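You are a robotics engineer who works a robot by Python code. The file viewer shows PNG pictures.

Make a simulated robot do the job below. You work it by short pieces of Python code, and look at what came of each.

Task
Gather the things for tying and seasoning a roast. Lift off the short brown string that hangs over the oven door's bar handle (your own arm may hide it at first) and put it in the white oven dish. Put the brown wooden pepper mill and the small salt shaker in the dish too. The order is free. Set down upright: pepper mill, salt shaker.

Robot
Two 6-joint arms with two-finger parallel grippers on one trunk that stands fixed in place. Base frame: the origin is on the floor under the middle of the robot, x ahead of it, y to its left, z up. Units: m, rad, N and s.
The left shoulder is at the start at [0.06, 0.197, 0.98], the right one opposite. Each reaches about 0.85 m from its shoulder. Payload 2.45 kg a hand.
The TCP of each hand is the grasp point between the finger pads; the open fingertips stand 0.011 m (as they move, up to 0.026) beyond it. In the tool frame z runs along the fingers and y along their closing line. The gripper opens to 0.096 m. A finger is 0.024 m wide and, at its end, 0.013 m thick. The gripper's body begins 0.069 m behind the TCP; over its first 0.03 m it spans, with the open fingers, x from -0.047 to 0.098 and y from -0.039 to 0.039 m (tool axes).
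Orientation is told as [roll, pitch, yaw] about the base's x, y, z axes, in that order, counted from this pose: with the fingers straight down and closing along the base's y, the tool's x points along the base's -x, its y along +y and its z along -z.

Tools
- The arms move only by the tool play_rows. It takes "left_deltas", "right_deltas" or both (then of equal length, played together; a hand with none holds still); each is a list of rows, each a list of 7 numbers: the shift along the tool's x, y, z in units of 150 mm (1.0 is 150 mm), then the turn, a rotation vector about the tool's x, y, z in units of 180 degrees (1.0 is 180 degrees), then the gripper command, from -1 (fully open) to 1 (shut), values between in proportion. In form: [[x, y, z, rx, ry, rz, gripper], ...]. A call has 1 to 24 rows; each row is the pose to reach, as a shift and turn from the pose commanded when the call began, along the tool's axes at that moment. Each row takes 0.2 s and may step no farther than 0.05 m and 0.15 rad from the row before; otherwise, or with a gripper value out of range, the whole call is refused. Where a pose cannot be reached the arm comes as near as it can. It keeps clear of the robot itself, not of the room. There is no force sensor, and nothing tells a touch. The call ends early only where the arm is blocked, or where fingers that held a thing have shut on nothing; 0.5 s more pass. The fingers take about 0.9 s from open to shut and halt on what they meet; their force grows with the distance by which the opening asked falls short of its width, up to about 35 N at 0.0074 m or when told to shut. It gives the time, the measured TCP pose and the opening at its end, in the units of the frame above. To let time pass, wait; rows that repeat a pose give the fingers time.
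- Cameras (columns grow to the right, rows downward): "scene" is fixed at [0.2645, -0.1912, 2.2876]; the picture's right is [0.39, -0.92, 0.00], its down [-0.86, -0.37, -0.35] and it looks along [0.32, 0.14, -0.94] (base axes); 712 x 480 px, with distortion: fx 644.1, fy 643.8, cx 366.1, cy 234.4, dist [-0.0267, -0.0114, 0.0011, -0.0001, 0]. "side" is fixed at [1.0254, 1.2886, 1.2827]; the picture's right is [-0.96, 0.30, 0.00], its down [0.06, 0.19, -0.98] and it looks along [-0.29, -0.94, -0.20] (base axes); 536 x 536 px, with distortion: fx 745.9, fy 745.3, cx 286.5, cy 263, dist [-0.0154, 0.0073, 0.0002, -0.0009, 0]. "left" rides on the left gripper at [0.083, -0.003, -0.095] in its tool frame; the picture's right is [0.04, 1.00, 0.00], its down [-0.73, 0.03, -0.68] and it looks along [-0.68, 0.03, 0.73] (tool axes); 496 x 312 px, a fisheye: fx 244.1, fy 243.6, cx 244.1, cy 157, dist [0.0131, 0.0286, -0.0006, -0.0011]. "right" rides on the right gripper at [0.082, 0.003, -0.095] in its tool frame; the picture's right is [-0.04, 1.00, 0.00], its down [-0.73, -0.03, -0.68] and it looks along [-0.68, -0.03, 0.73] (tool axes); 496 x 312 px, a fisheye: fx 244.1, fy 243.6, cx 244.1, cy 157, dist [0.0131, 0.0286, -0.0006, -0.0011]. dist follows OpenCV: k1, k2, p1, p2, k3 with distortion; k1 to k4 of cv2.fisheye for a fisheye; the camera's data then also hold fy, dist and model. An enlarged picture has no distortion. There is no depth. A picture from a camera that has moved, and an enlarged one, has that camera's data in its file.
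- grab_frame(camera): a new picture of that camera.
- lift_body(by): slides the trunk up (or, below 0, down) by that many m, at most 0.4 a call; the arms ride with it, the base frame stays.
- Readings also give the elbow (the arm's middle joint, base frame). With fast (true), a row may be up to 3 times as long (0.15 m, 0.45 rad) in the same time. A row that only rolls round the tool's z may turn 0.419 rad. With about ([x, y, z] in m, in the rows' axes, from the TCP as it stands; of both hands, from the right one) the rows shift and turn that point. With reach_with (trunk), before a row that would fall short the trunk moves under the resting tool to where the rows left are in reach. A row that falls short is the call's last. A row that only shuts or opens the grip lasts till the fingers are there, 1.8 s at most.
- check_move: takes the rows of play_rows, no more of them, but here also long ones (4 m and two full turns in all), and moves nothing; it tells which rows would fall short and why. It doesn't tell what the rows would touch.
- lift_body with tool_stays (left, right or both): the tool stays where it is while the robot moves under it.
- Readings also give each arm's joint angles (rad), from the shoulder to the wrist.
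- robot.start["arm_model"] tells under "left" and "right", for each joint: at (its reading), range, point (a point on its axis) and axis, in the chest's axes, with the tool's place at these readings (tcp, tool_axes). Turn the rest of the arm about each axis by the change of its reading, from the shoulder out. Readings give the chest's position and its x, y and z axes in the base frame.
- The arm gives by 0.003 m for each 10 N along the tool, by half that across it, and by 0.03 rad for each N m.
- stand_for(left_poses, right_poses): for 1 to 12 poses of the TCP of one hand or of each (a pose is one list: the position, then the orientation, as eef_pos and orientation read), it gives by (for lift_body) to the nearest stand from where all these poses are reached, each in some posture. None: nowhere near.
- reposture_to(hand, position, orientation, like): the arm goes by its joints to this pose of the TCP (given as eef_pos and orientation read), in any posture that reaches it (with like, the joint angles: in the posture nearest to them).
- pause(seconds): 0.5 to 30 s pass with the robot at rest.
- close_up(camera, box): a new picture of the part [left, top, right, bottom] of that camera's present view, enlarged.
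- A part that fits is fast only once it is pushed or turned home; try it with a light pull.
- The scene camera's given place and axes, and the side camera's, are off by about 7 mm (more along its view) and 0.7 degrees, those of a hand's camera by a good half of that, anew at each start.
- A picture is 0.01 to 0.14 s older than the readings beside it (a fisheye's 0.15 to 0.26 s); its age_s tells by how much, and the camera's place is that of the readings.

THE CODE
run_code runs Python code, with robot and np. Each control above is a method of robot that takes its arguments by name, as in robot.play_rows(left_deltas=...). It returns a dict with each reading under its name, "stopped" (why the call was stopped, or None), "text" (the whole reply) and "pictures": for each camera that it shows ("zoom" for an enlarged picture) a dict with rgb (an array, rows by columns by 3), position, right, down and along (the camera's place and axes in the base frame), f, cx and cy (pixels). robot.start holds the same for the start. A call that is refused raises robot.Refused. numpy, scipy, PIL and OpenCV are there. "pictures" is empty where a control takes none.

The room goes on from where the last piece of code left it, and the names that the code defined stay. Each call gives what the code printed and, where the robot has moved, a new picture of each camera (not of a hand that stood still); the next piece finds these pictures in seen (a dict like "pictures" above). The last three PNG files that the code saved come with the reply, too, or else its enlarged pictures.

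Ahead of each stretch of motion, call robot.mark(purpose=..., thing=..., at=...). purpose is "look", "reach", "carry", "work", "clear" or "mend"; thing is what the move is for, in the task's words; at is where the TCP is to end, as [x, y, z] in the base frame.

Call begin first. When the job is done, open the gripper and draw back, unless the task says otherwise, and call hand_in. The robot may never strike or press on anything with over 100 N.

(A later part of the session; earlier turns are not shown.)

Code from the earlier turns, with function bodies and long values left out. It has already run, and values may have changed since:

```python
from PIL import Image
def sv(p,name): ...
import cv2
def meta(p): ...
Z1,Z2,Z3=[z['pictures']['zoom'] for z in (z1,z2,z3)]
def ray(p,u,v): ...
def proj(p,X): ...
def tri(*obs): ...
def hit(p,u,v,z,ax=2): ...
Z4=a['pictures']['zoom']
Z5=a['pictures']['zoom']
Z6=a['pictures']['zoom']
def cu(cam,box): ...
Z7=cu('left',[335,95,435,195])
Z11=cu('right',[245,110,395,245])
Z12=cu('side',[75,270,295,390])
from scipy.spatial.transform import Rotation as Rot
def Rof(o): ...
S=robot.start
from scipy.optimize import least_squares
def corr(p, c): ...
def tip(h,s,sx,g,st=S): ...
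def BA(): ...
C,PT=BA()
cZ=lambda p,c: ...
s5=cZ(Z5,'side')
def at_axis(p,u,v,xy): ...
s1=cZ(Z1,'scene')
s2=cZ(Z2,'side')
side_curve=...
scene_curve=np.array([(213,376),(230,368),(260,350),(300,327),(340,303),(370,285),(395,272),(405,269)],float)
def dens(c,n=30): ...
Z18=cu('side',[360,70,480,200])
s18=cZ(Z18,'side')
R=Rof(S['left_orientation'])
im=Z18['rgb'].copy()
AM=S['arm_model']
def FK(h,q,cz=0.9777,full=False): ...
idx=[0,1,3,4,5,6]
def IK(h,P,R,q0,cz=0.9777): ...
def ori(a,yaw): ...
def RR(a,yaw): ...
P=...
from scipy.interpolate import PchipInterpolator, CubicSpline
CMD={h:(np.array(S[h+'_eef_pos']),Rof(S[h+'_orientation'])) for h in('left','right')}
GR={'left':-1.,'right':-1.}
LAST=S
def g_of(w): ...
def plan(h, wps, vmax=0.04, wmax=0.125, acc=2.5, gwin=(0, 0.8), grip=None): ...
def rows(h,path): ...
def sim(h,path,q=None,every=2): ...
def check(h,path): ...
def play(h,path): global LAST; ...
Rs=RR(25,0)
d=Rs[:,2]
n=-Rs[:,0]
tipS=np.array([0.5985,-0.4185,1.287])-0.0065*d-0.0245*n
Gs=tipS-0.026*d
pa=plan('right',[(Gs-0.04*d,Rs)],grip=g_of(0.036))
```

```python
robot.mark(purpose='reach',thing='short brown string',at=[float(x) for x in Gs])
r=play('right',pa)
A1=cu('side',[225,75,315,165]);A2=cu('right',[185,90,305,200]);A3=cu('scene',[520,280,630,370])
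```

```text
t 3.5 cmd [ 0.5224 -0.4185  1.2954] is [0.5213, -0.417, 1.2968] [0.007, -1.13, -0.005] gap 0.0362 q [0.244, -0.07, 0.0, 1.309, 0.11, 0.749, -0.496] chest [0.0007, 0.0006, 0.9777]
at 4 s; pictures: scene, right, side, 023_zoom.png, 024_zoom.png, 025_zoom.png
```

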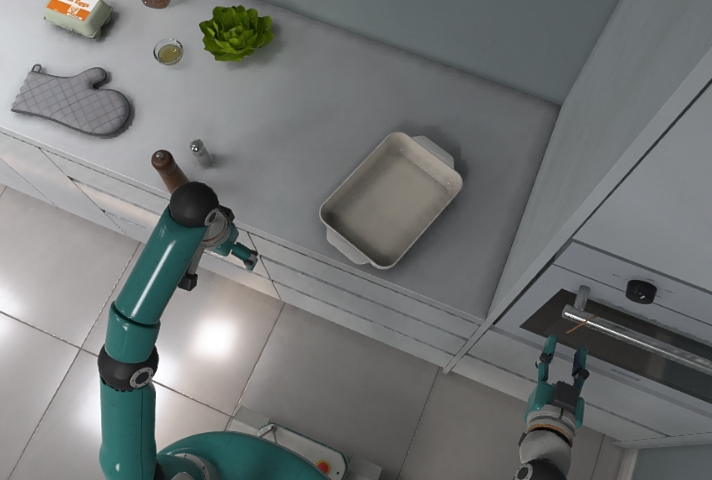

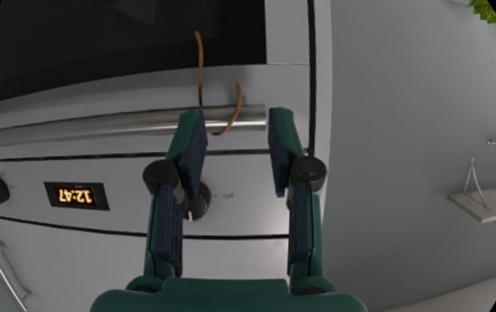

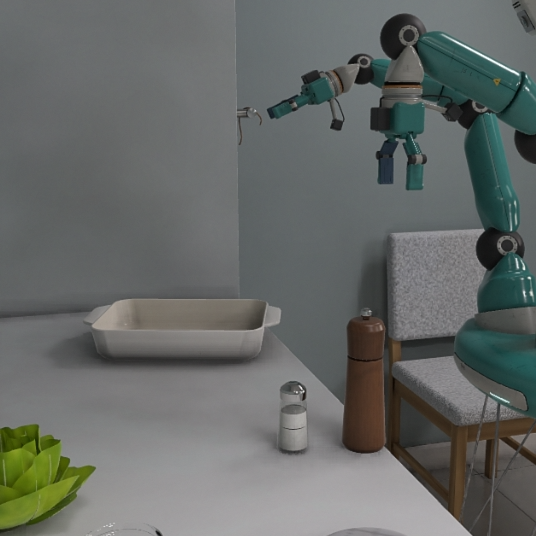

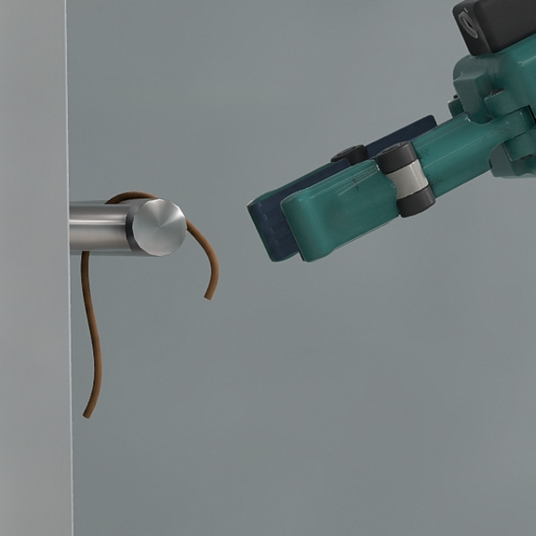

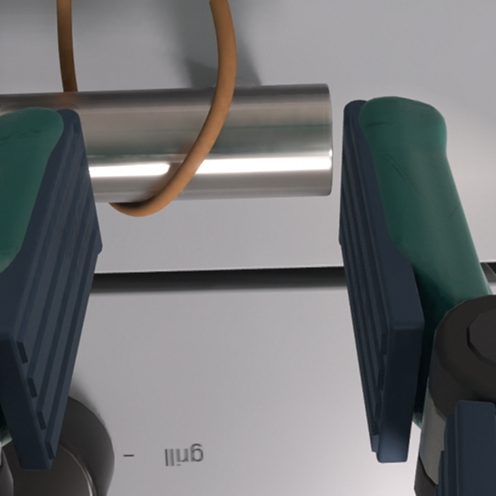

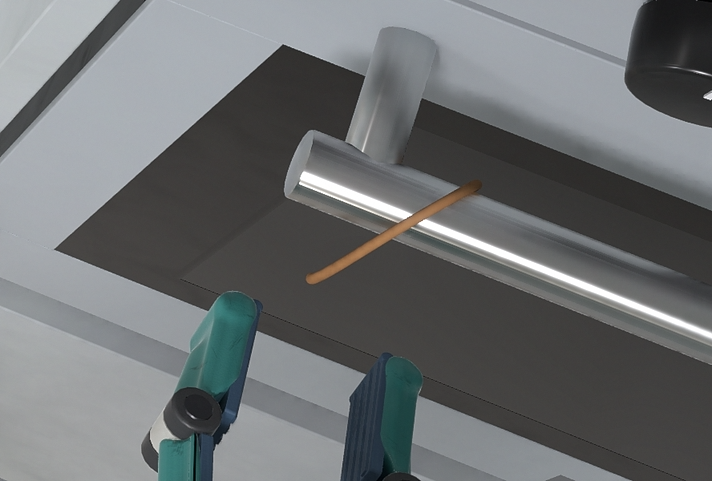

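```python
a1,a2,a3=cZ(A1,'side'),cZ(A2,'right'),cZ(A3,'scene')
P=np.array(r['right_eef_pos']);R=Rof(r['right_orientation'])
T=[tri((a1,246,205),(a2,102,249),(a3,383,351)),tri((a1,272,263),(a2,78,109),(a3,349,398)),tri((a1,279,201),(a2,338,243),(a3,263,301)),tri((a1,305,262),(a2,345,100))]
for t in T: print(t,(R.T@(t[0]-P)).round(4))
tc=np.mean([t[0] for t in T],0);print('tip centre',tc,'to go',tipS-tc, R.T@(tipS-tc))
print(tri((a1,208,297),(a3,309,280),(cZ(seen['right'],'right'),238,84)))
print(proj(a2,[0.5718,-0.4169,1.2707]),proj(a2,[0.5759,-0.4207,1.2823]))
```

```text
(array([ 0.5523, -0.4372,  1.2964]), [0.0015, 0.0012, 0.0016]) [-0.0129 -0.0202  0.0282]
(array([ 0.5416, -0.4372,  1.2738]), [0.0014, 0.001, 0.0016]) [ 0.0121 -0.0203  0.0281]
(array([ 0.5512, -0.4001,  1.2973]), [0.0004, 0.001, 0.001]) [-0.0132  0.0169  0.0269]
(array([ 0.54  , -0.4009,  1.2743]), [0.0001, 0.0001]) [0.0124 0.016  0.0266]
tip centre [ 0.546275 -0.41885   1.28545 ] to go [ 0.03597985  0.00035    -0.01790752] [0.00084556 0.00024863 0.04018177]
(array([ 0.574 , -0.4184,  1.2606]), [0.0003, 0.0007, 0.0006])
[233.13179865  61.42234011] [214.59207294 128.90933585]
at 4 s; pictures: none, as the robot has not moved
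```

```python
Gs2=CMD['right'][0]+Rs@np.array([0.0006,0.0003,0.039])
pa=plan('right',[(Gs2,Rs)],vmax=0.025,grip=g_of(0.024),gwin=(0.3,1))
pa.append((Gs2,Rs,1.0))
r=play('right',pa)
A1=cu('side',[225,75,315,165]);A2=cu('right',[175,60,305,190]);A3=cu('scene',[520,280,630,370])
```

```text
t 5.6 cmd [ 0.5575 -0.4182  1.2784] is [0.5574, -0.4173, 1.2795] [0.004, -1.134, -0.003] gap 0.0013 q [0.237, 0.014, 0.0, 1.274, 0.112, 0.695, -0.499] chest [0.0008, 0.0006, 0.9777]
at 6 s; pictures: scene, right, side, 028_zoom.png, 029_zoom.png, 030_zoom.png
```

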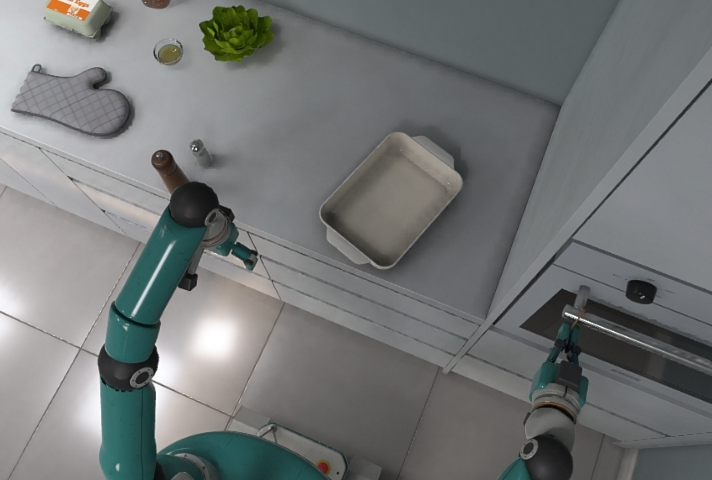

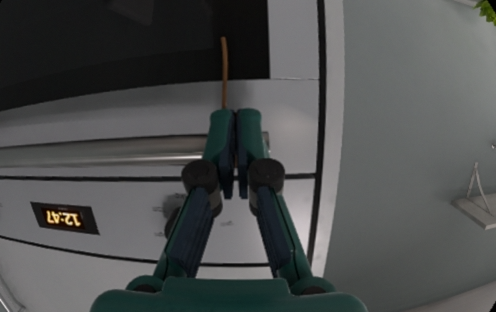

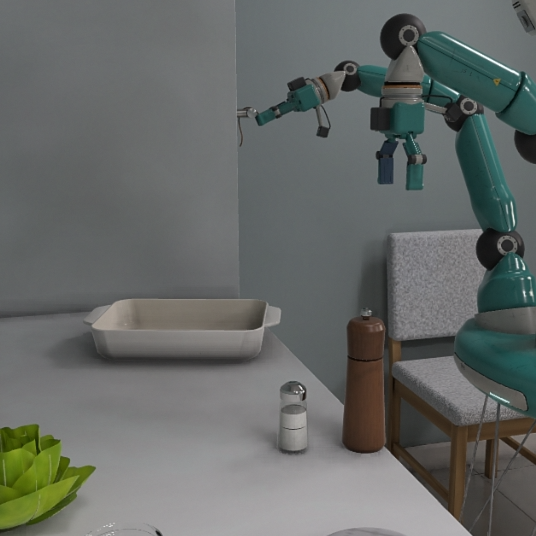

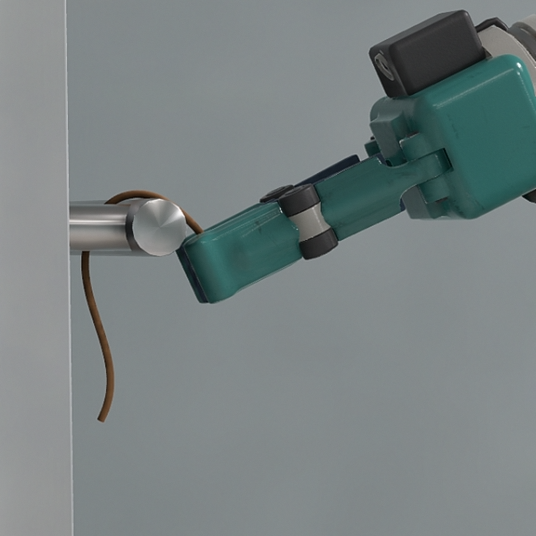

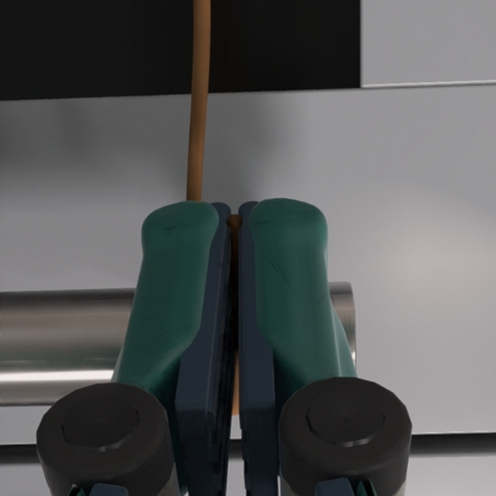

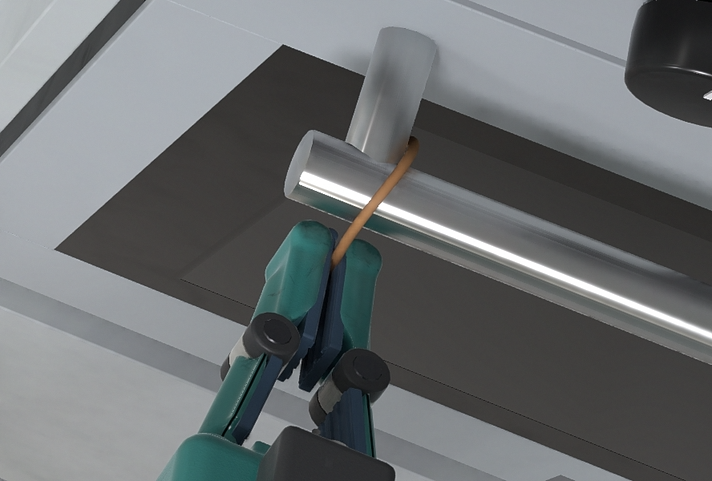

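```python
def RRr(a,yaw,roll): return RR(a,yaw)@Rot.from_rotvec([0,0,np.radians(roll)]).as_matrix()
wp=[((0.550,-0.421,1.30),Rs),((0.546,-0.423,1.365),Rs),((0.528,-0.40,1.392),Rs),((0.53,-0.31,1.36),RRr(26,1,8)),((0.60,-0.17,1.22),RRr(30,3,38)),((0.775,-0.065,1.04),RRr(34,5,70))]
pa=plan('right',wp,vmax=0.042,acc=5)
sim('right',pa,every=1);check('right',pa)
```

```text
0 [ 0.556 -0.419  1.282] [ 0.24  0.01  1.27  0.12  0.7  -0.51] 0.0 elbow [ 0.1  -0.32  1.29]
1 [ 0.551 -0.42   1.294] [ 0.24  0.02  1.23  0.11  0.74 -0.49] 0.0 elbow [ 0.1  -0.32  1.29]
2 [ 0.549 -0.422  1.315] [ 0.22  0.04  1.12  0.08  0.82 -0.46] 0.0 elbow [ 0.11 -0.32  1.29]
3 [ 0.548 -0.423  1.344] [ 0.19  0.09  0.93  0.04  0.95 -0.42] 0.0 elbow [ 0.13 -0.32  1.29]
4 [ 0.539 -0.418  1.379] [ 0.14  0.16  0.69 -0.02  1.13 -0.37] 0.0 elbow [ 0.15 -0.32  1.28]
5 [ 0.528 -0.384  1.39 ] [ 0.01  0.1   0.78 -0.15  1.11 -0.25] 0.0 elbow [ 0.13 -0.31  1.29]
6 [ 0.529 -0.344  1.376] [-0.1   0.03  0.98 -0.28  1.   -0.06] 0.0 elbow [ 0.11 -0.31  1.29]
7 [ 0.53  -0.306  1.358] [-0.21 -0.01  1.15 -0.41  0.93  0.17] 0.0 elbow [ 0.09 -0.31  1.3 ]
8 [ 0.537 -0.272  1.334] [-0.28 -0.02  1.29 -0.52  0.86  0.41] 0.0 elbow [ 0.09 -0.3   1.3 ]
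9 [ 0.549 -0.243  1.307] [-0.33 -0.    1.39 -0.62  0.8   0.64] 0.0 elbow [ 0.09 -0.3   1.3 ]
10 [ 0.564 -0.216  1.278] [-0.35  0.04  1.46 -0.7   0.74  0.86] 0.0 elbow [ 0.11 -0.3   1.3 ]
11 [ 0.582 -0.192  1.249] [-0.37  0.09  1.51 -0.77  0.68  1.08] 0.0 elbow [ 0.12 -0.29  1.3 ]
12 [ 0.601 -0.169  1.219] [-0.37  0.16  1.54 -0.85  0.62  1.28] 0.0 elbow [ 0.14 -0.28  1.3 ]
13 [ 0.622 -0.148  1.19 ] [-0.37  0.24  1.55 -0.92  0.57  1.48] 0.0 elbow [ 0.16 -0.27  1.29]
14 [ 0.645 -0.128  1.161] [-0.37  0.33  1.53 -0.99  0.53  1.65] 0.0 elbow [ 0.19 -0.25  1.28]
15 [ 0.671 -0.11   1.133] [-0.36  0.43  1.48 -1.04  0.5   1.8 ] 0.0 elbow [ 0.22 -0.24  1.27]
16 [ 0.699 -0.095  1.106] [-0.35  0.54  1.39 -1.06  0.48  1.9 ] 0.0 elbow [ 0.25 -0.22  1.26]
17 [ 0.725 -0.082  1.082] [-0.34  0.65  1.29 -1.04  0.47  1.95] 0.0 elbow [ 0.28 -0.21  1.24]
18 [ 0.747 -0.074  1.063] [-0.33  0.74  1.2  -1.    0.47  1.96] 0.0 elbow [ 0.3  -0.2   1.22]
19 [ 0.762 -0.069  1.05 ] [-0.32  0.8   1.11 -0.96  0.48  1.95] 0.0 elbow [ 0.31 -0.19  1.2 ]
20 [ 0.772 -0.066  1.043] [-0.31  0.85  1.06 -0.93  0.48  1.94] 0.0 elbow [ 0.32 -0.18  1.19]
21 [ 0.775 -0.065  1.04 ] [-0.31  0.86  1.03 -0.92  0.48  1.93] 0.0 elbow [ 0.32 -0.18  1.19]
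22 every row is in reach
at 8 s; pictures: scene, side
```

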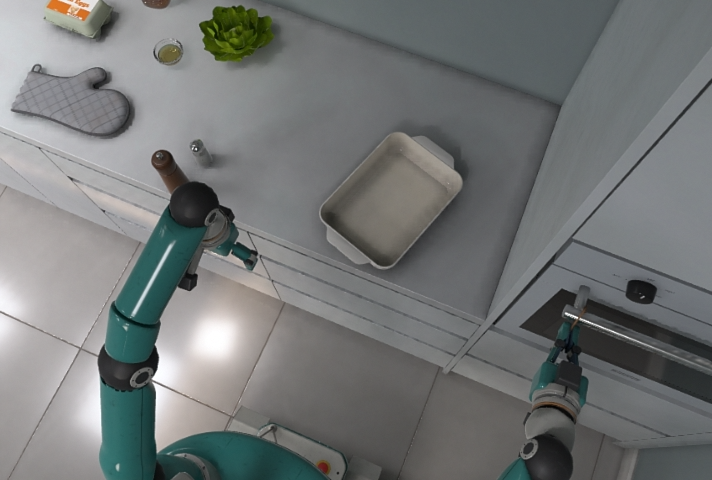

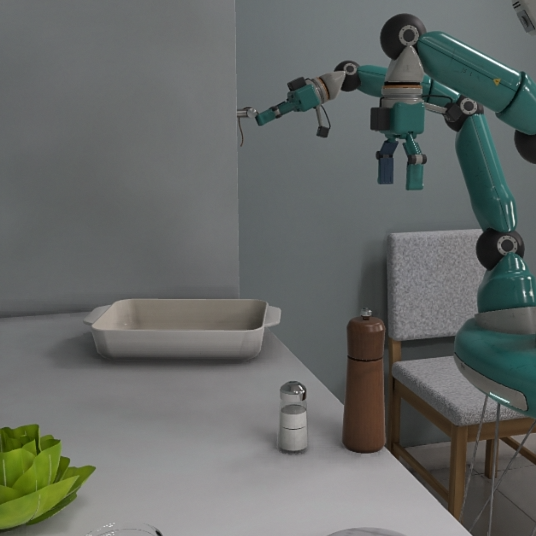

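```python
robot.mark(purpose='carry',thing='short brown string',at=[0.81,-0.06,0.925])
r=play('right',pa)
A1=cu('side',[110,190,290,370]);A2=cu('right',[140,20,350,220]);A3=cu('scene',[300,125,480,285])
```

```text
t 13.0 cmd [ 0.775 -0.065  1.04 ] is [0.7748, -0.0634, 1.0393] [0.951, -0.286, -1.28] gap 0.0013 q [-0.314, 0.859, 0.0, 1.04, -0.925, 0.482, 1.934] chest [0.001, 0.0007, 0.9777]
at 13 s; pictures: scene, right, side, 035_zoom.png, 036_zoom.png, 037_zoom.png
```

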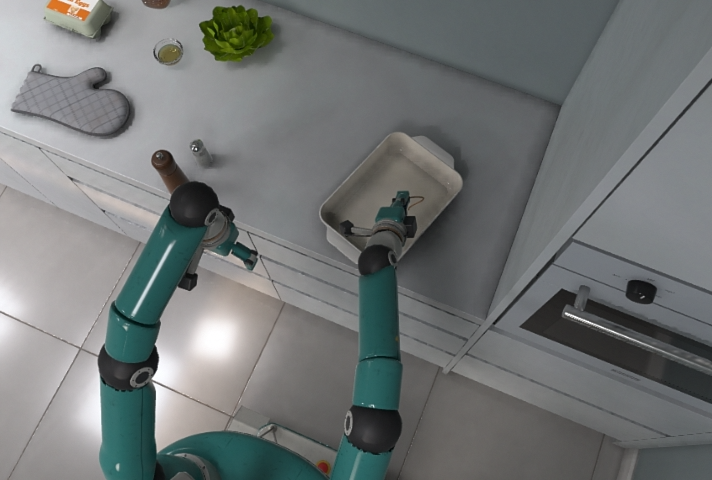

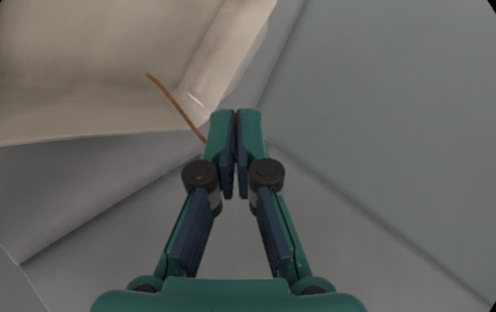

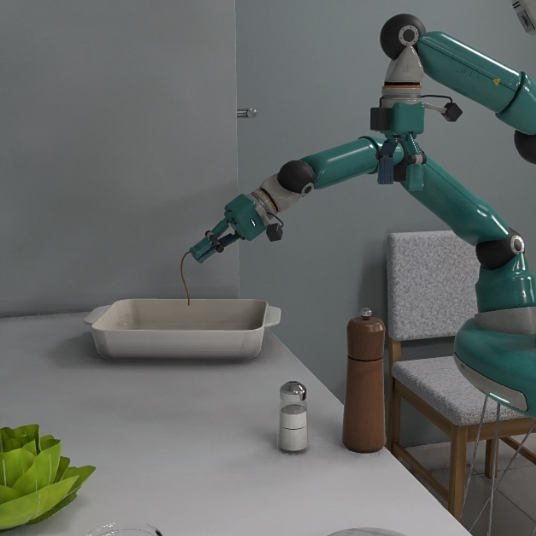

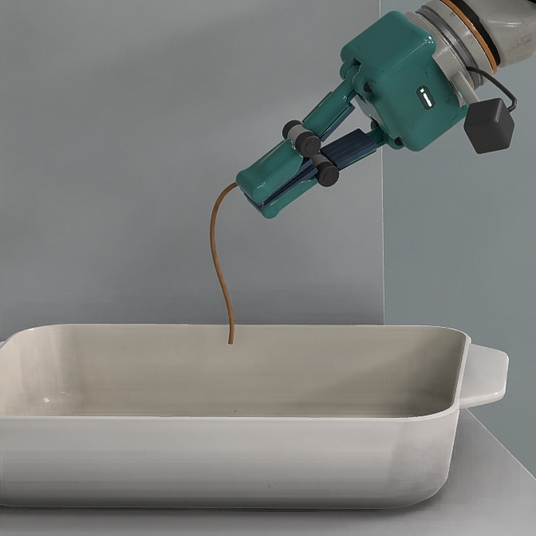

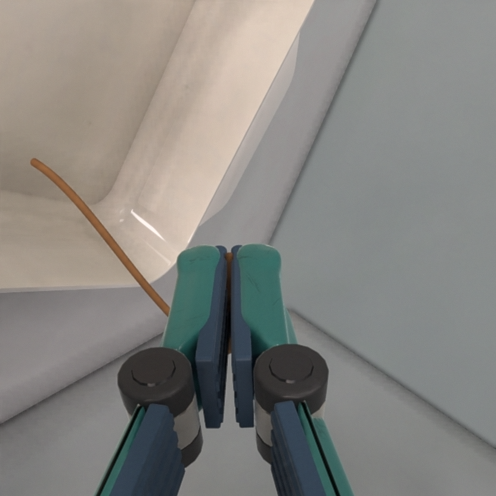

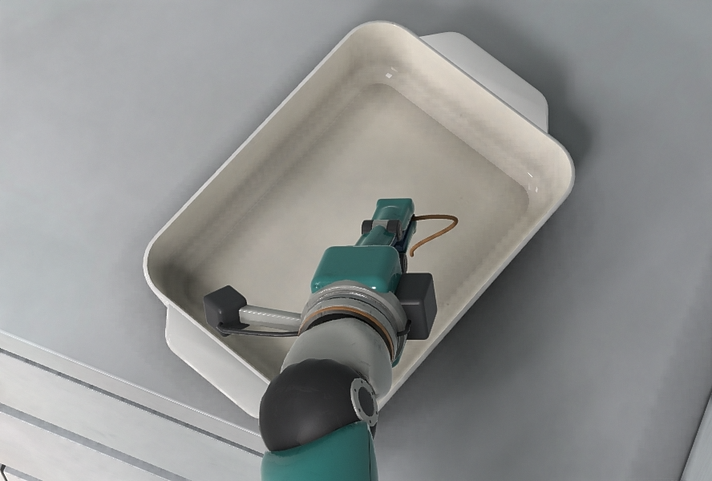

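```python
a1,a2,a3=cZ(A1,'side'),cZ(A2,'right'),cZ(A3,'scene')
E=tri((a1,231,344),(a2,34,162),(a3,412,255));print('end',E)
print('apex',min([tri((a1,*w),(a3,457,220)) for w in dens(np.array([(236,184),(222,196),(214,215),(213,240),(217,265)],float))],key=lambda t:t[1][0]))
print('floor corner',tri((a2,100,203),(a3,529,198)))
DC=np.array([0.821,-0.0276]);U=np.array([0.951,-0.309]);V=np.array([0.309,0.951])
uv=lambda p:np.array([(np.array(p)[:2]-DC)@U,(np.array(p)[:2]-DC)@V]).round(4)
xy=lambda u,v:DC+u*U+v*V
print(uv(E[0]),uv(CMD['right'][0]))
print('rim',[uv(hit(cZ(Z4,'scene'),*w,0.928)) for w in [(345,62),(163,252),(410,58),(548,160),(555,208),(365,422),(170,305),(308,422)]])
def box(x,y,z,k=5): return np.array(np.meshgrid(np.linspace(*x,k),np.linspace(*y,k),np.linspace(*z,k))).reshape(3,-1).T
def hand_pts(w):
    ext=0.026-0.015*max(0,(w-0.02)/0.076)**2
    cam=np.array([[0.083,0,-0.097]])+box((-0.016,0.016),(-0.018,0.018),(-0.026,0.002))@np.array([[0.73,0,0.68],[0,1,0],[-0.68,0,0.73]])
    o={'cam':cam,'body':box((-0.031,0.031),(-0.039,0.039),(-0.17,-0.069),7),'box':box((-0.05,-0.03),(-0.02,0.02),(-0.125,-0.08))}
    for s in(-1,1):
        o['f%d'%s]=np.r_[box((-0.012,0.012),(s*w/2,s*(w/2+0.014)),(ext-0.048,ext)),box((-0.017,0.017),(s*(w/2+0.002),s*(w/2+0.021)),(ext-0.063,ext-0.045))]
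    return o
def dish_clear(X):
    u=(X[:,:2]-DC)@U;v=(X[:,:2]-DC)@V;z=X[:,2]
    k=np.clip((0.928-z)/0.054,0,1)*0.012
    qx=np.abs(u)-(0.148-0.03);qy=np.abs(v)-(0.107-0.03)
    sd=np.hypot(np.maximum(qx,0),np.maximum(qy,0))+np.minimum(np.maximum(qx,qy),0)-0.03+k
    wall=np.hypot(np.maximum(np.abs(sd)-0.003,0),np.maximum(z-0.928,0))
    hd=np.sqrt(np.maximum(np.abs(np.abs(u)-0.163)-0.015,0)**2+np.maximum(np.abs(v)-0.065,0)**2+np.maximum(np.abs(z-0.922)-0.004,0)**2)
    return np.minimum(np.minimum(wall,hd),np.where(X[:,0]>0.64,z-0.875,1))
def clear(p,R,w): return {k:round(float(dish_clear(np.array(p)+X@R.T).min()),3) for k,X in hand_pts(w).items()}
for u,v,z,a,y,ro in [(0.0,0.02,0.925,36,5,70),(0.0,0.02,0.925,36,5,60),(0.0,0.02,0.93,34,5,70),(0.01,-0.03,0.925,36,5,70),(0.01,-0.03,0.93,36,5,60)]:
    p=np.r_[xy(u,v),z];R=RRr(a,y,ro);print(p.round(3),clear(p,R,0.03),IK('right',p,R,LAST['right_joint angles']))
```

```text
end (array([ 0.8064, -0.0764,  0.9283]), [0.0007, 0.0017, 0.0014])
apex (array([ 0.8114, -0.102 ,  1.0103]), [0.0004, 0.0004])
floor corner (array([ 0.9082, -0.14  ,  0.8752]), [0.0019, 0.0019])
[ 0.0012 -0.0509] [-0.0322 -0.0498]
rim [array([0.1111, 0.1101]), array([-0.1176,  0.1106]), array([0.1498, 0.071 ]), array([ 0.151 , -0.0755]), array([ 0.1206, -0.1065]), array([-0.1213, -0.1059]), array([-0.1481,  0.0756]), array([-0.1505, -0.0719])]
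[ 0.827 -0.009  0.925] {'cam': 0.013, 'body': 0.038, 'box': 0.065, 'f-1': 0.01, 'f1': 0.043} (array([-0.309,  1.312,  0.   ,  0.521, -0.792,  0.553,  1.79 ]), 0.0)
[ 0.827 -0.009  0.925] {'cam': 0.0, 'body': 0.038, 'box': 0.072, 'f-1': 0.01, 'f1': 0.041} (array([-0.309,  1.312,  0.   ,  0.52 , -0.791,  0.553,  1.615]), 0.0)
[ 0.827 -0.009  0.93 ] {'cam': 0.014, 'body': 0.038, 'box': 0.066, 'f-1': 0.015, 'f1': 0.049} (array([-0.31 ,  1.274,  0.   ,  0.607, -0.896,  0.493,  1.899]), 0.0)
[ 0.821 -0.059  0.925] {'cam': 0.016, 'body': 0.018, 'box': 0.04, 'f-1': 0.01, 'f1': 0.043} (array([-0.236,  1.157,  0.   ,  0.793, -0.894,  0.423,  1.88 ]), 0.0)
[ 0.821 -0.059  0.93 ] {'cam': 0.007, 'body': 0.027, 'box': 0.049, 'f-1': 0.015, 'f1': 0.046} (array([-0.239,  1.153,  0.   ,  0.786, -0.876,  0.433,  1.687]), 0.0)
at 13 s; pictures: none, as the robot has not moved
```

```python
Rd=RRr(34,5,70)
wp=[(np.r_[xy(-0.002,-0.048),0.988],Rd),(np.r_[xy(0.004,-0.015),0.957],Rd),(np.r_[xy(0.004,0.015),0.93],Rd)]
pa=plan('right',wp,vmax=0.025)
sim('right',pa,every=3)
print([min(clear(p,R,0.003).values()) for p,R,g in pa])
robot.mark(purpose='carry',thing='short brown string',at=[float(x) for x in wp[-1][0]])
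r=play('right',pa)
A1=cu('side',[110,220,290,400]);A2=cu('right',[140,20,350,220]);A3=cu('scene',[300,125,480,285])
```

```text
0 [ 0.777 -0.066  1.036] [-0.31  0.87  1.03 -0.92  0.48  1.93] 0.0 elbow [ 0.33 -0.18  1.19]
3 [ 0.805 -0.072  0.986] [-0.25  1.    0.93 -0.92  0.42  1.91] 0.0 elbow [ 0.35 -0.18  1.15]
6 [ 0.826 -0.027  0.942] [-0.29  1.21  0.68 -0.9   0.47  1.89] 0.0 elbow [ 0.37 -0.14  1.09]
8 [ 0.829 -0.015  0.93 ] [-0.3   1.27  0.6  -0.88  0.49  1.87] 0.0 elbow [ 0.38 -0.13  1.07]
[0.096, 0.086, 0.07, 0.059, 0.054, 0.041, 0.027, 0.018, 0.015]
t 15.3 cmd [ 0.8294 -0.0146  0.93  ] is [0.8291, -0.0126, 0.9312] [0.947, -0.286, -1.278] gap 0.0013 q [-0.305, 1.272, 0.0, 0.599, -0.874, 0.494, 1.873] chest [0.001, 0.0006, 0.9777]
at 15 s; pictures: scene, right, side, 040_zoom.png, 041_zoom.png, 042_zoom.png
```

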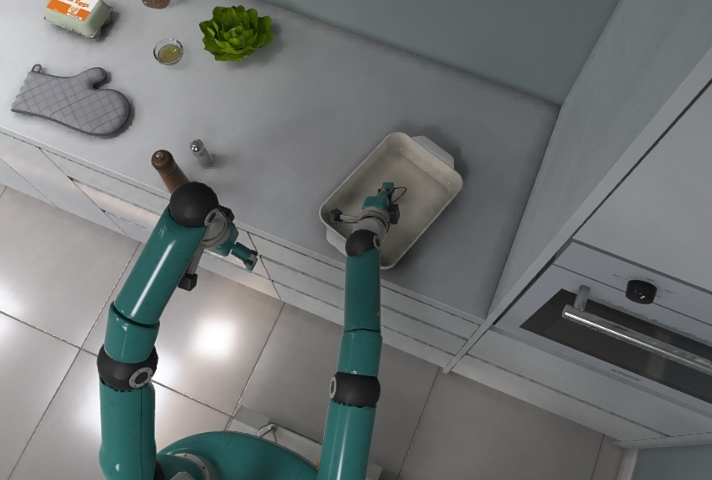

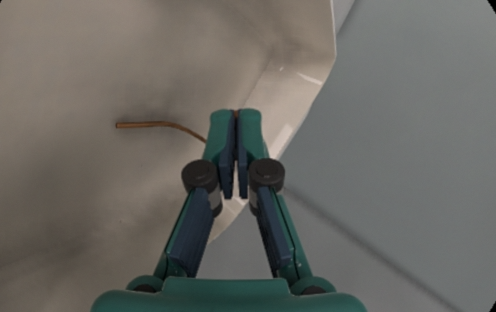

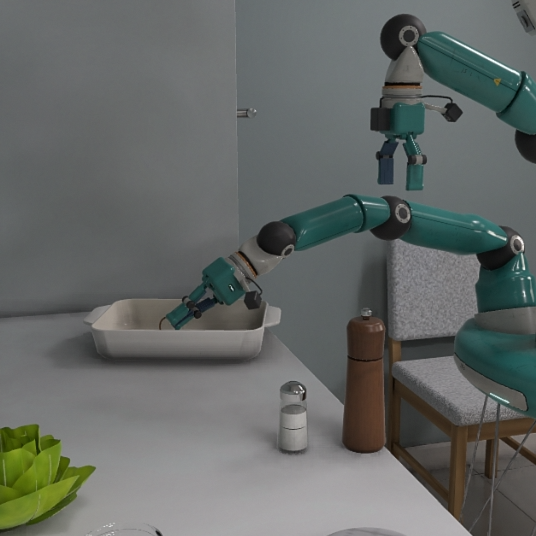

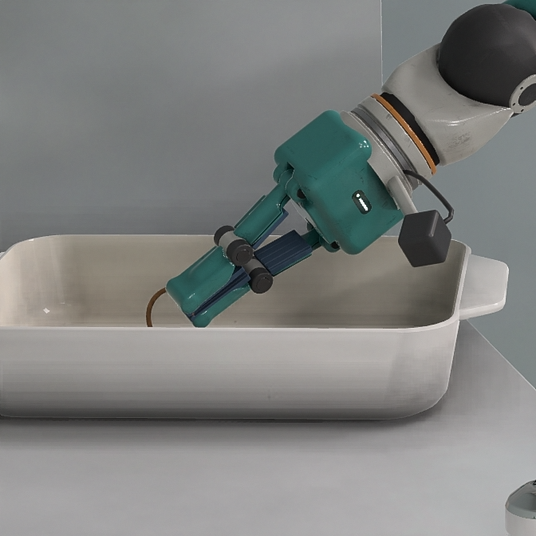

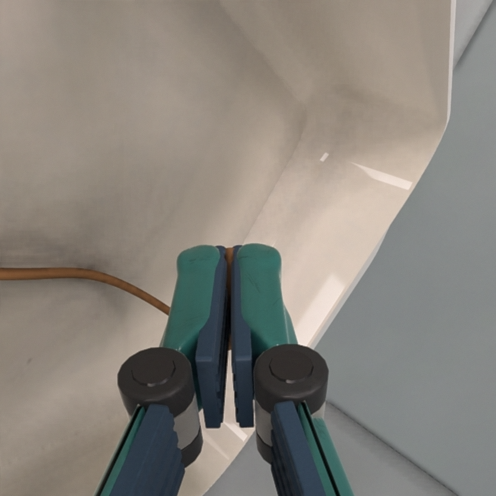

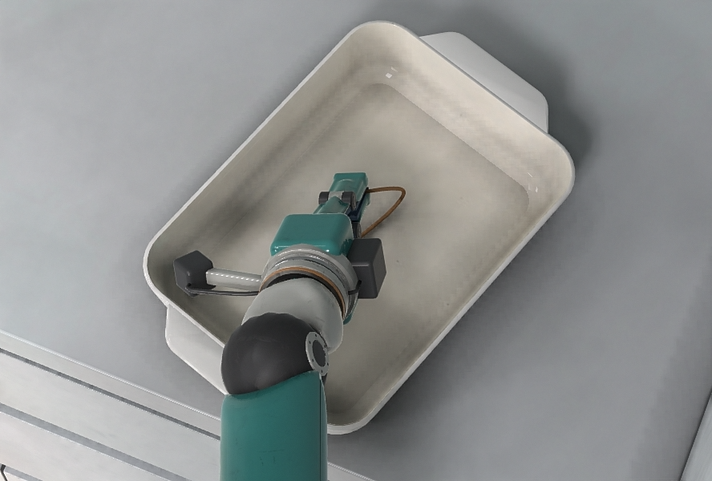

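```python
print(uv(hit(cZ(seen['right'],'right'),116,125,0.877)))
P0=CMD['right'][0].copy()
GR['right']=g_of(0.028)
wp=[(P0+[-0.04,-0.004,0.04],Rd),((0.68,-0.09,1.06),Rd),((0.54,-0.25,1.13),RRr(40,0,70))]
pa=[(P0,Rd,g_of(0.028))]+plan('right',wp,vmax=0.042,acc=4,grip=-1,gwin=(0.4,0.9))
sim('right',pa,every=3)
print([min(clear(p,R,(1-g)*0.048).values()) for p,R,g in pa])
robot.mark(purpose='clear',thing='short brown string',at=[0.54,-0.25,1.13])
r=play('right',pa)
A3=cu('scene',[300,125,480,285])
```

```text
[-0.029   0.0014]
0 [ 0.829 -0.015  0.93 ] [-0.3   1.27  0.6  -0.88  0.49  1.87] 0.0 elbow [ 0.38 -0.13  1.07]
3 [ 0.798 -0.017  0.962] [-0.33  1.07  0.92 -1.09  0.45  2.13] 0.0 elbow [ 0.35 -0.15  1.13]
6 [ 0.718 -0.058  1.033] [-0.35  0.69  1.4  -1.29  0.43  2.36] 0.0 elbow [ 0.29 -0.2   1.23]
9 [ 0.637 -0.13   1.086] [-0.32  0.35  1.71 -1.21  0.42  2.25] 0.0 elbow [ 0.2  -0.26  1.28]
12 [ 0.566 -0.214  1.121] [-0.22  0.07  1.84 -0.86  0.5   1.86] 0.0 elbow [ 0.12 -0.3   1.3 ]
15 [ 0.54 -0.25  1.13] [-0.16 -0.02  1.86 -0.72  0.54  1.7 ] 0.0 elbow [ 0.09 -0.31  1.3 ]
[0.015, 0.018, 0.026, 0.041, 0.059, 0.073, 0.077, 0.083, 0.097, 0.122, 0.155, 0.192, 0.226, 0.252, 0.267, 0.271]
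t 19.4 cmd [ 0.54 -0.25  1.13] is [0.5391, -0.2483, 1.1333] [0.839, -0.265, -1.34] gap 0.0958 q [-0.173, -0.021, 0.0, 1.85, -0.716, 0.56, 1.696] chest [0.0008, 0.0006, 0.9777]
at 19 s; pictures: scene, right, side, 045_zoom.png
```

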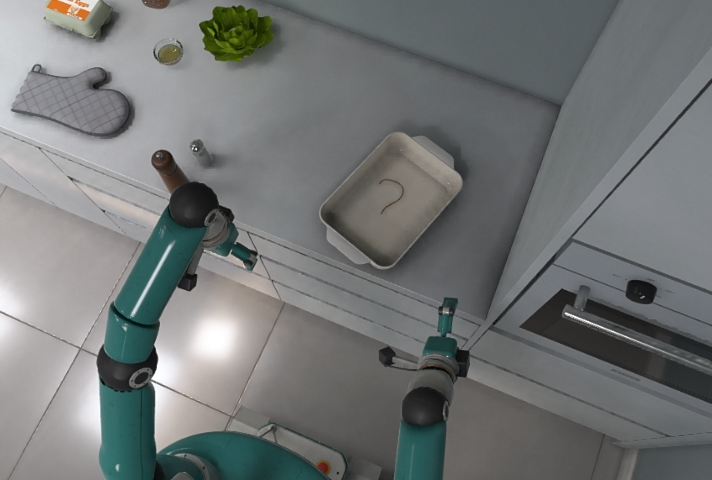

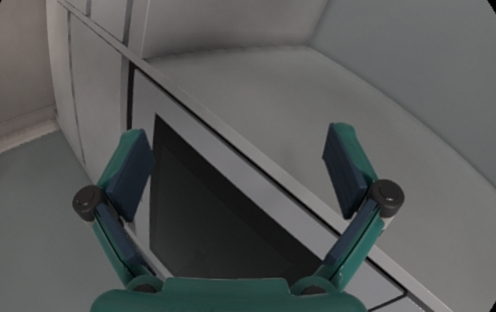

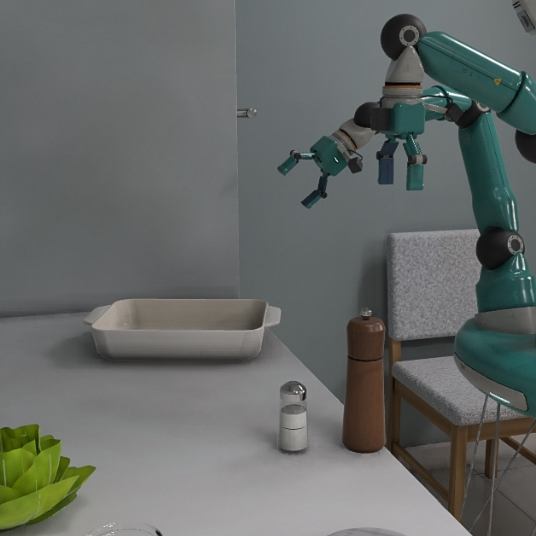

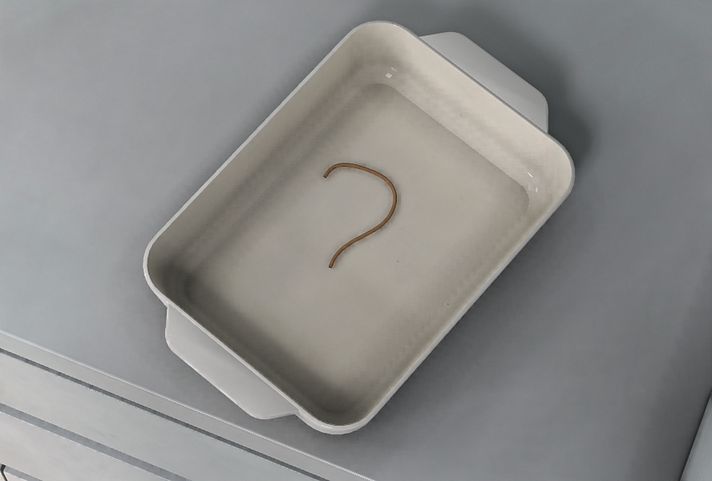

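```python
a3=cZ(A3,'scene')
print([uv(hit(a3,*w,0.877)) for w in [(331,267),(345,246),(385,222),(396,195),(345,165),(325,176)]])
print('floor',[uv(hit(a3,*w,0.875)) for w in [(186,288),(335,398),(380,84),(529,198)]])
Gm=np.array([0.6705,0.4583,0.987]);Rm=RR(40,15);dm=Rm[:,2]
wp=[(Gm-0.14*dm+[0,-0.02,0],RR(46,13)),(Gm-0.06*dm,Rm)]
pa=plan('left',wp)
q=sim('left',pa);check('left',pa)
q,e=IK('left',Gm,Rm,q);print(q,e)
for p,y in [((0.67,0.44,1.07),13),((0.69,0.3,1.08),4),((0.71,0.15,1.08),-7),((0.737,-0.04,1.07),-18),((0.737,-0.042,0.993),-18)]:
    q,e=IK('left',np.array(p),RR(40,y),q);print(q,e)
print(clear((0.737,-0.042,0.993),RR(40,-18),0.08))
```

```text
[array([-0.0302,  0.0029]), array([-0.0093,  0.0061]), array([ 0.0271, -0.0048]), array([0.0508, 0.0035]), array([0.0443, 0.0512]), array([0.0264, 0.0572])]
floor [array([-0.1174,  0.0782]), array([-0.1103, -0.0688]), array([0.1191, 0.0767]), array([ 0.1189, -0.0783])]
0 [0.501 0.19  1.179] [-0.34  0.54  0.72 -0.37  1.96  0.21] 0.0 elbow [0.25 0.23 1.26]
2 [0.504 0.242 1.165] [-0.25  0.31  1.08 -0.41  1.62  0.22] 0.0 elbow [0.19 0.27 1.28]
4 [0.517 0.308 1.142] [-0.09  0.15  1.38 -0.45  1.22  0.21] 0.0 elbow [0.14 0.3  1.29]
6 [0.542 0.371 1.108] [ 0.09  0.09  1.58 -0.47  0.81  0.18] 0.0 elbow [0.13 0.32 1.29]
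8 [0.578 0.421 1.066] [ 0.25  0.16  1.65 -0.5   0.46  0.19] 0.0 elbow [0.15 0.33 1.28]
10 [0.62  0.444 1.03 ] [ 0.3   0.3   1.59 -0.58  0.31  0.27] 0.0 elbow [0.19 0.34 1.26]
11 [0.626 0.446 1.026] [ 0.31  0.32  1.58 -0.6   0.29  0.28] 0.0 elbow [0.19 0.34 1.25]
12 every row is in reach
[ 0.328  0.497  0.     1.416 -0.575  0.273  0.248] 0.0
[ 0.246  0.427  0.     1.272 -0.409  0.495  0.079] 0.0
[ 0.003  0.439  0.     1.355 -0.589  0.504  0.296] 0.0
[-0.222  0.566  0.     1.284 -0.621  0.536  0.354] 0.0
[-0.458  0.92   0.     0.843 -0.529  0.688  0.283] 0.0
[-0.419  0.935  0.     1.07  -0.712  0.467  0.487] 0.0
{'cam': 0.055, 'body': 0.086, 'box': 0.142, 'f-1': 0.046, 'f1': 0.079}
at 19 s; pictures: scene, side
```

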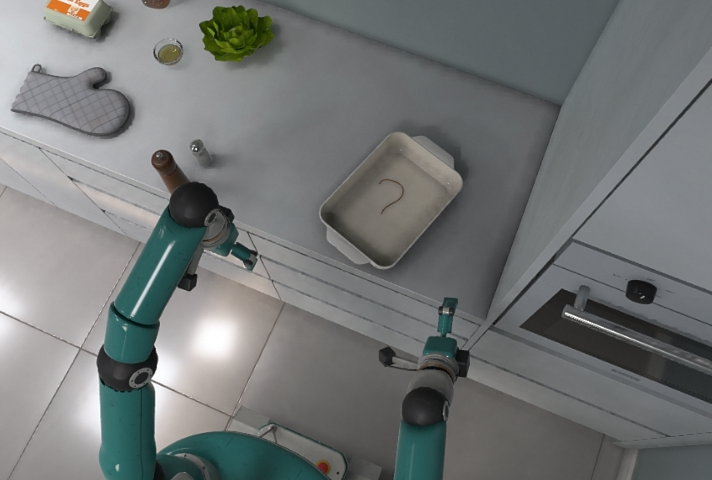

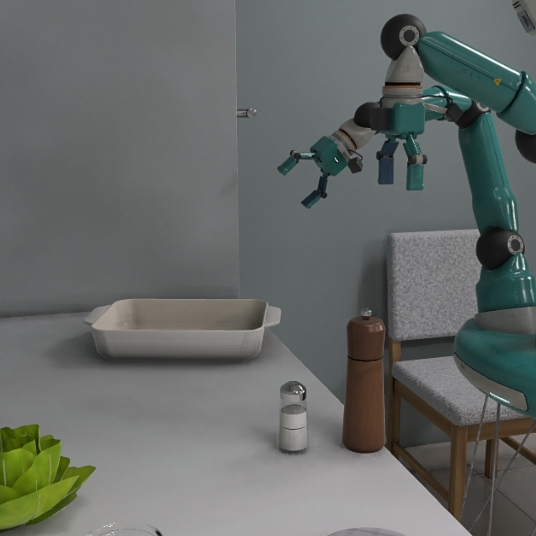

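```python
Rm=RR(42,16);dm=Rm[:,2]
wp=[(Gm-0.14*dm+[0,-0.02,0],RR(48,14)),(Gm-0.06*dm,Rm)]
pa=plan('left',wp)
robot.mark(purpose='reach',thing='brown wooden pepper mill',at=[float(x) for x in Gm])
r=play('left',pa)
A1=cu('side',[260,230,490,470]);A3=cu('scene',[110,115,250,235]);A2=cu('left',[140,10,350,220])
```

```text
t 22.9 cmd [0.6276 0.446  1.0271] is [0.6266, 0.4467, 1.0289] [-0.004, -0.838, 0.277] gap 0.0961 q [0.295, 0.332, 0.0, 1.529, -0.562, 0.368, 0.257] chest [0.0007, 0.0005, 0.9777]
at 23 s; pictures: scene, left, side, 050_zoom.png, 051_zoom.png, 052_zoom.png
```

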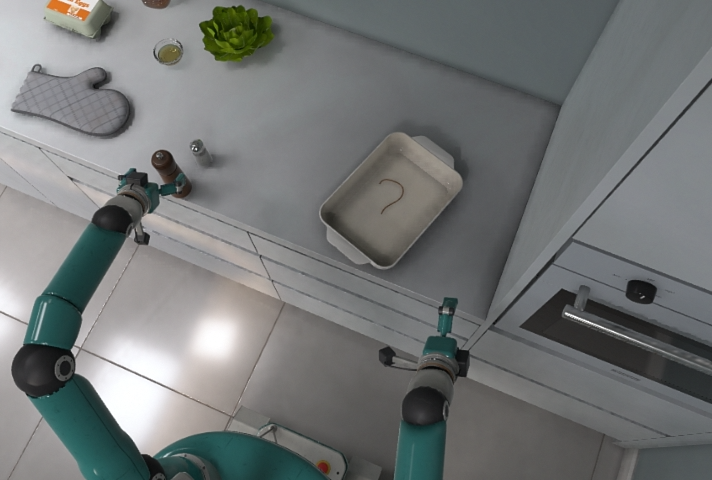

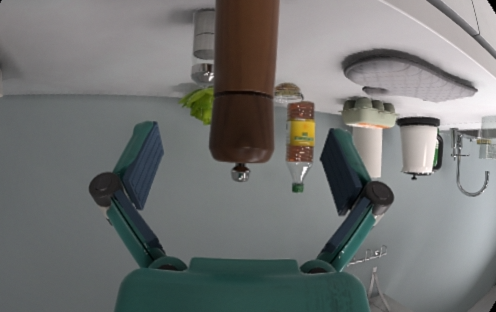

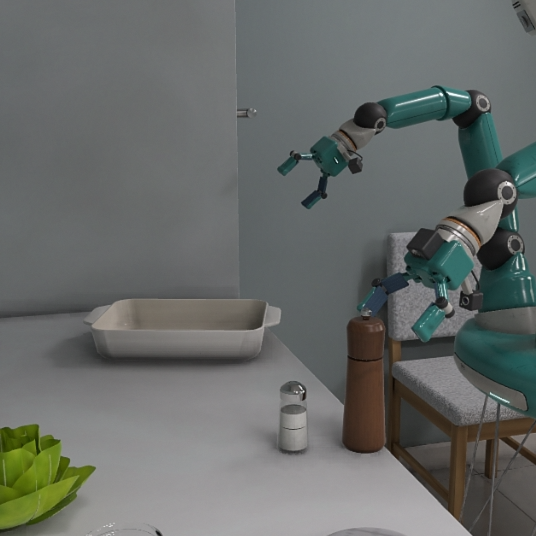

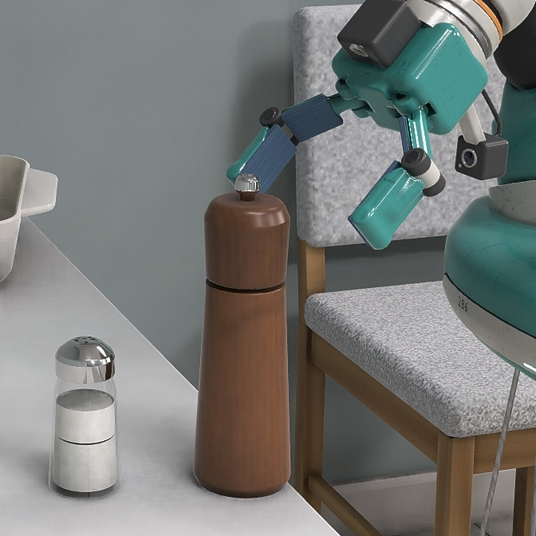

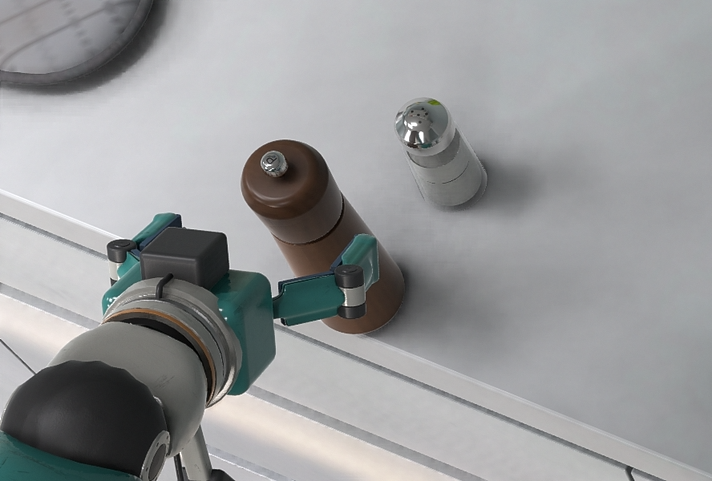

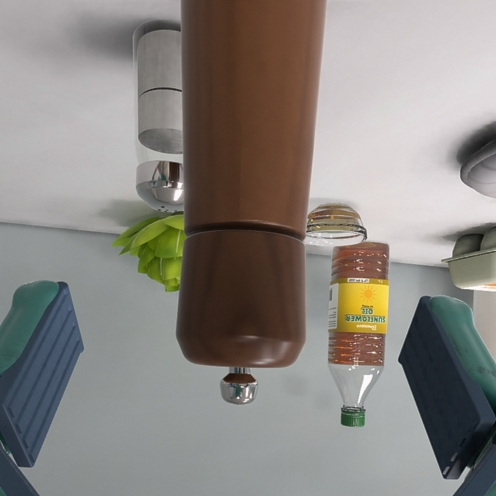

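```python
a1,a2,a3=cZ(A1,'side'),cZ(A2,'left'),cZ(A3,'scene')
K=tri((a1,247,176),(a2,238,404),(a3,272,160));print(K)
W=at_axis(a2,244.5,237,Gm[:2]);print('waist',W, Rm.T@(W[0]-Gm))
print('salt',proj(a2,PT['salt']))
off=(Rm.T@(W[0]-Gm))[1]
assert abs(off)<0.004
Gm2=Gm+Rm[:,1]*(off-0.0004)
pa=plan('left',[(Gm2,Rm)],vmax=0.03,grip=g_of(0.07),gwin=(0.5,1))
pa.append((Gm2,Rm,1.0))
r=play('left',pa)
A1=cu('side',[260,230,490,470]);A3=cu('scene',[110,115,250,235])
```

```text
(array([0.6708, 0.4568, 1.0484]), [0.0009, 0.001, 0.0009])
waist (array([0.6711, 0.4564, 0.9879]), 0.002) [-0.00070433 -0.00199178 -0.0005628 ]
salt [171.35213807 208.13357727]
t 25.1 cmd [0.6712 0.456  0.987 ] is [0.6686, 0.4572, 0.9892] [-0.002, -0.838, 0.281] gap 0.0455 q [0.314, 0.503, 0.0, 1.379, -0.567, 0.344, 0.257] chest [0.0007, 0.0006, 0.9777]
at 25 s; pictures: scene, left, side, 055_zoom.png, 056_zoom.png
```

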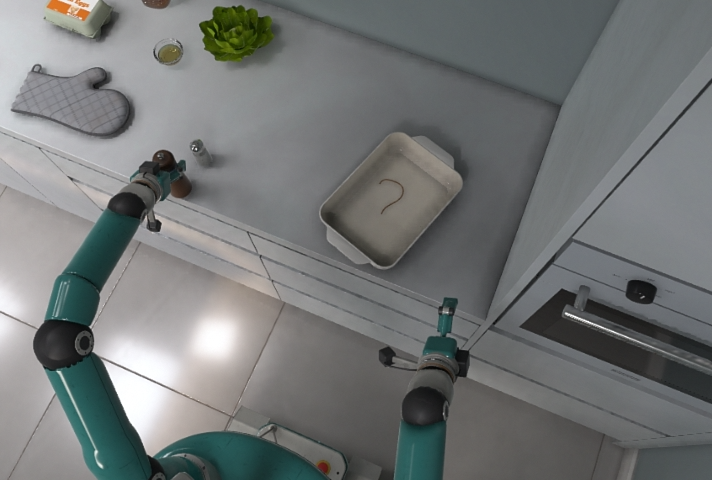

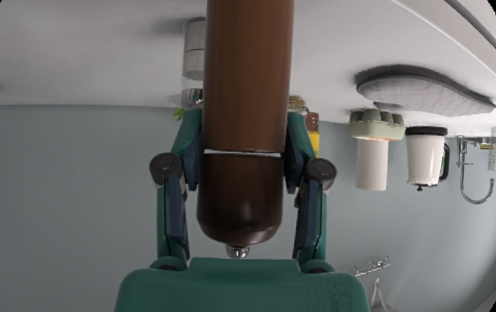

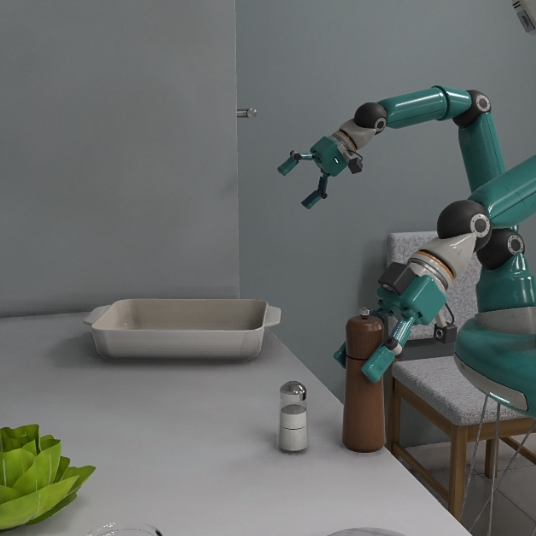

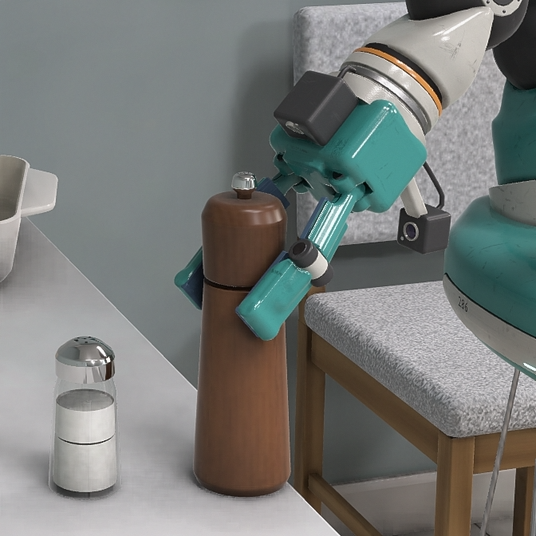

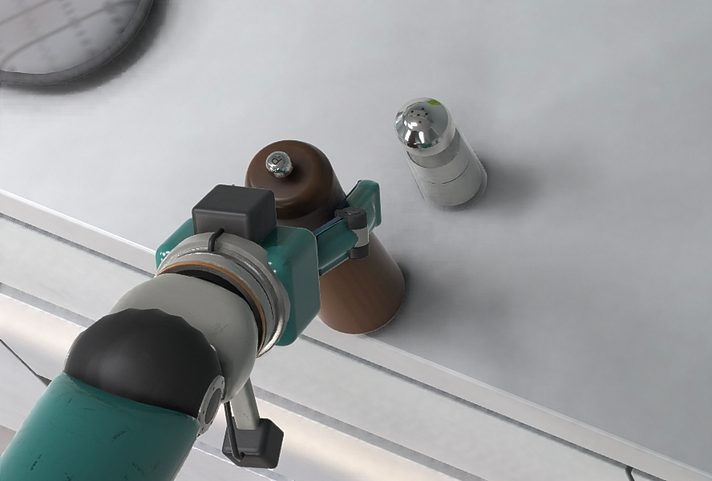

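```python
Pm=xy(-0.072,-0.038);Rp=RR(42,-18)
wp=[(Gm2+[-0.002,-0.006,0.035],Rm),((0.675,0.37,1.065),RR(42,10)),((0.71,0.14,1.078),RR(42,-6)),((Pm[0]-0.003,Pm[1]+0.018,1.06),RR(42,-17)),((Pm[0],Pm[1],1.012),Rp)]
pa=plan('left',wp,vmax=0.04,acc=4)
sim('left',pa,every=2)
robot.mark(purpose='carry',thing='brown wooden pepper mill',at=[float(Pm[0]),float(Pm[1]),0.992])
r=play('left',pa)
A1=cu('side',[140,180,340,380]);A3=cu('scene',[300,150,460,290]);A2=cu('left',[120,0,370,200])
```

```text
0 [0.671 0.456 0.992] [ 0.31  0.5   1.38 -0.57  0.35  0.26] 0.0 elbow [0.24 0.35 1.22]
2 [0.669 0.446 1.029] [ 0.27  0.46  1.33 -0.53  0.44  0.23] 0.0 elbow [0.24 0.34 1.23]
4 [0.674 0.383 1.063] [ 0.14  0.42  1.34 -0.55  0.51  0.25] 0.0 elbow [0.23 0.32 1.24]
6 [0.683 0.306 1.071] [ 0.01  0.43  1.37 -0.6   0.53  0.32] 0.0 elbow [0.23 0.3  1.25]
8 [0.695 0.23  1.076] [-0.12  0.49  1.34 -0.64  0.56  0.37] 0.0 elbow [0.25 0.27 1.25]
10 [0.708 0.153 1.078] [-0.23  0.58  1.26 -0.63  0.59  0.38] 0.0 elbow [0.27 0.24 1.24]
12 [0.721 0.076 1.076] [-0.33  0.7   1.13 -0.6   0.64  0.36] 0.0 elbow [0.29 0.2  1.23]
14 [0.734 0.    1.067] [-0.41  0.85  0.93 -0.54  0.69  0.29] 0.0 elbow [0.31 0.16 1.2 ]
16 [ 0.74  -0.037  1.031] [-0.43  0.95  0.9  -0.55  0.64  0.31] 0.0 elbow [0.33 0.14 1.18]
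18 [ 0.741 -0.041  1.012] [-0.43  0.96  0.94 -0.58  0.59  0.35] 0.0 elbow [0.33 0.14 1.17]
t 29.3 cmd [ 0.7408 -0.0415  1.012 ] is [0.7392, -0.0406, 1.0125] [-0.003, -0.835, -0.313] gap 0.0455 q [-0.428, 0.953, 0.0, 0.941, -0.572, 0.597, 0.339] chest [0.001, 0.0006, 0.9777]
at 29 s; pictures: scene, left, side, 059_zoom.png, 060_zoom.png, 061_zoom.png
```

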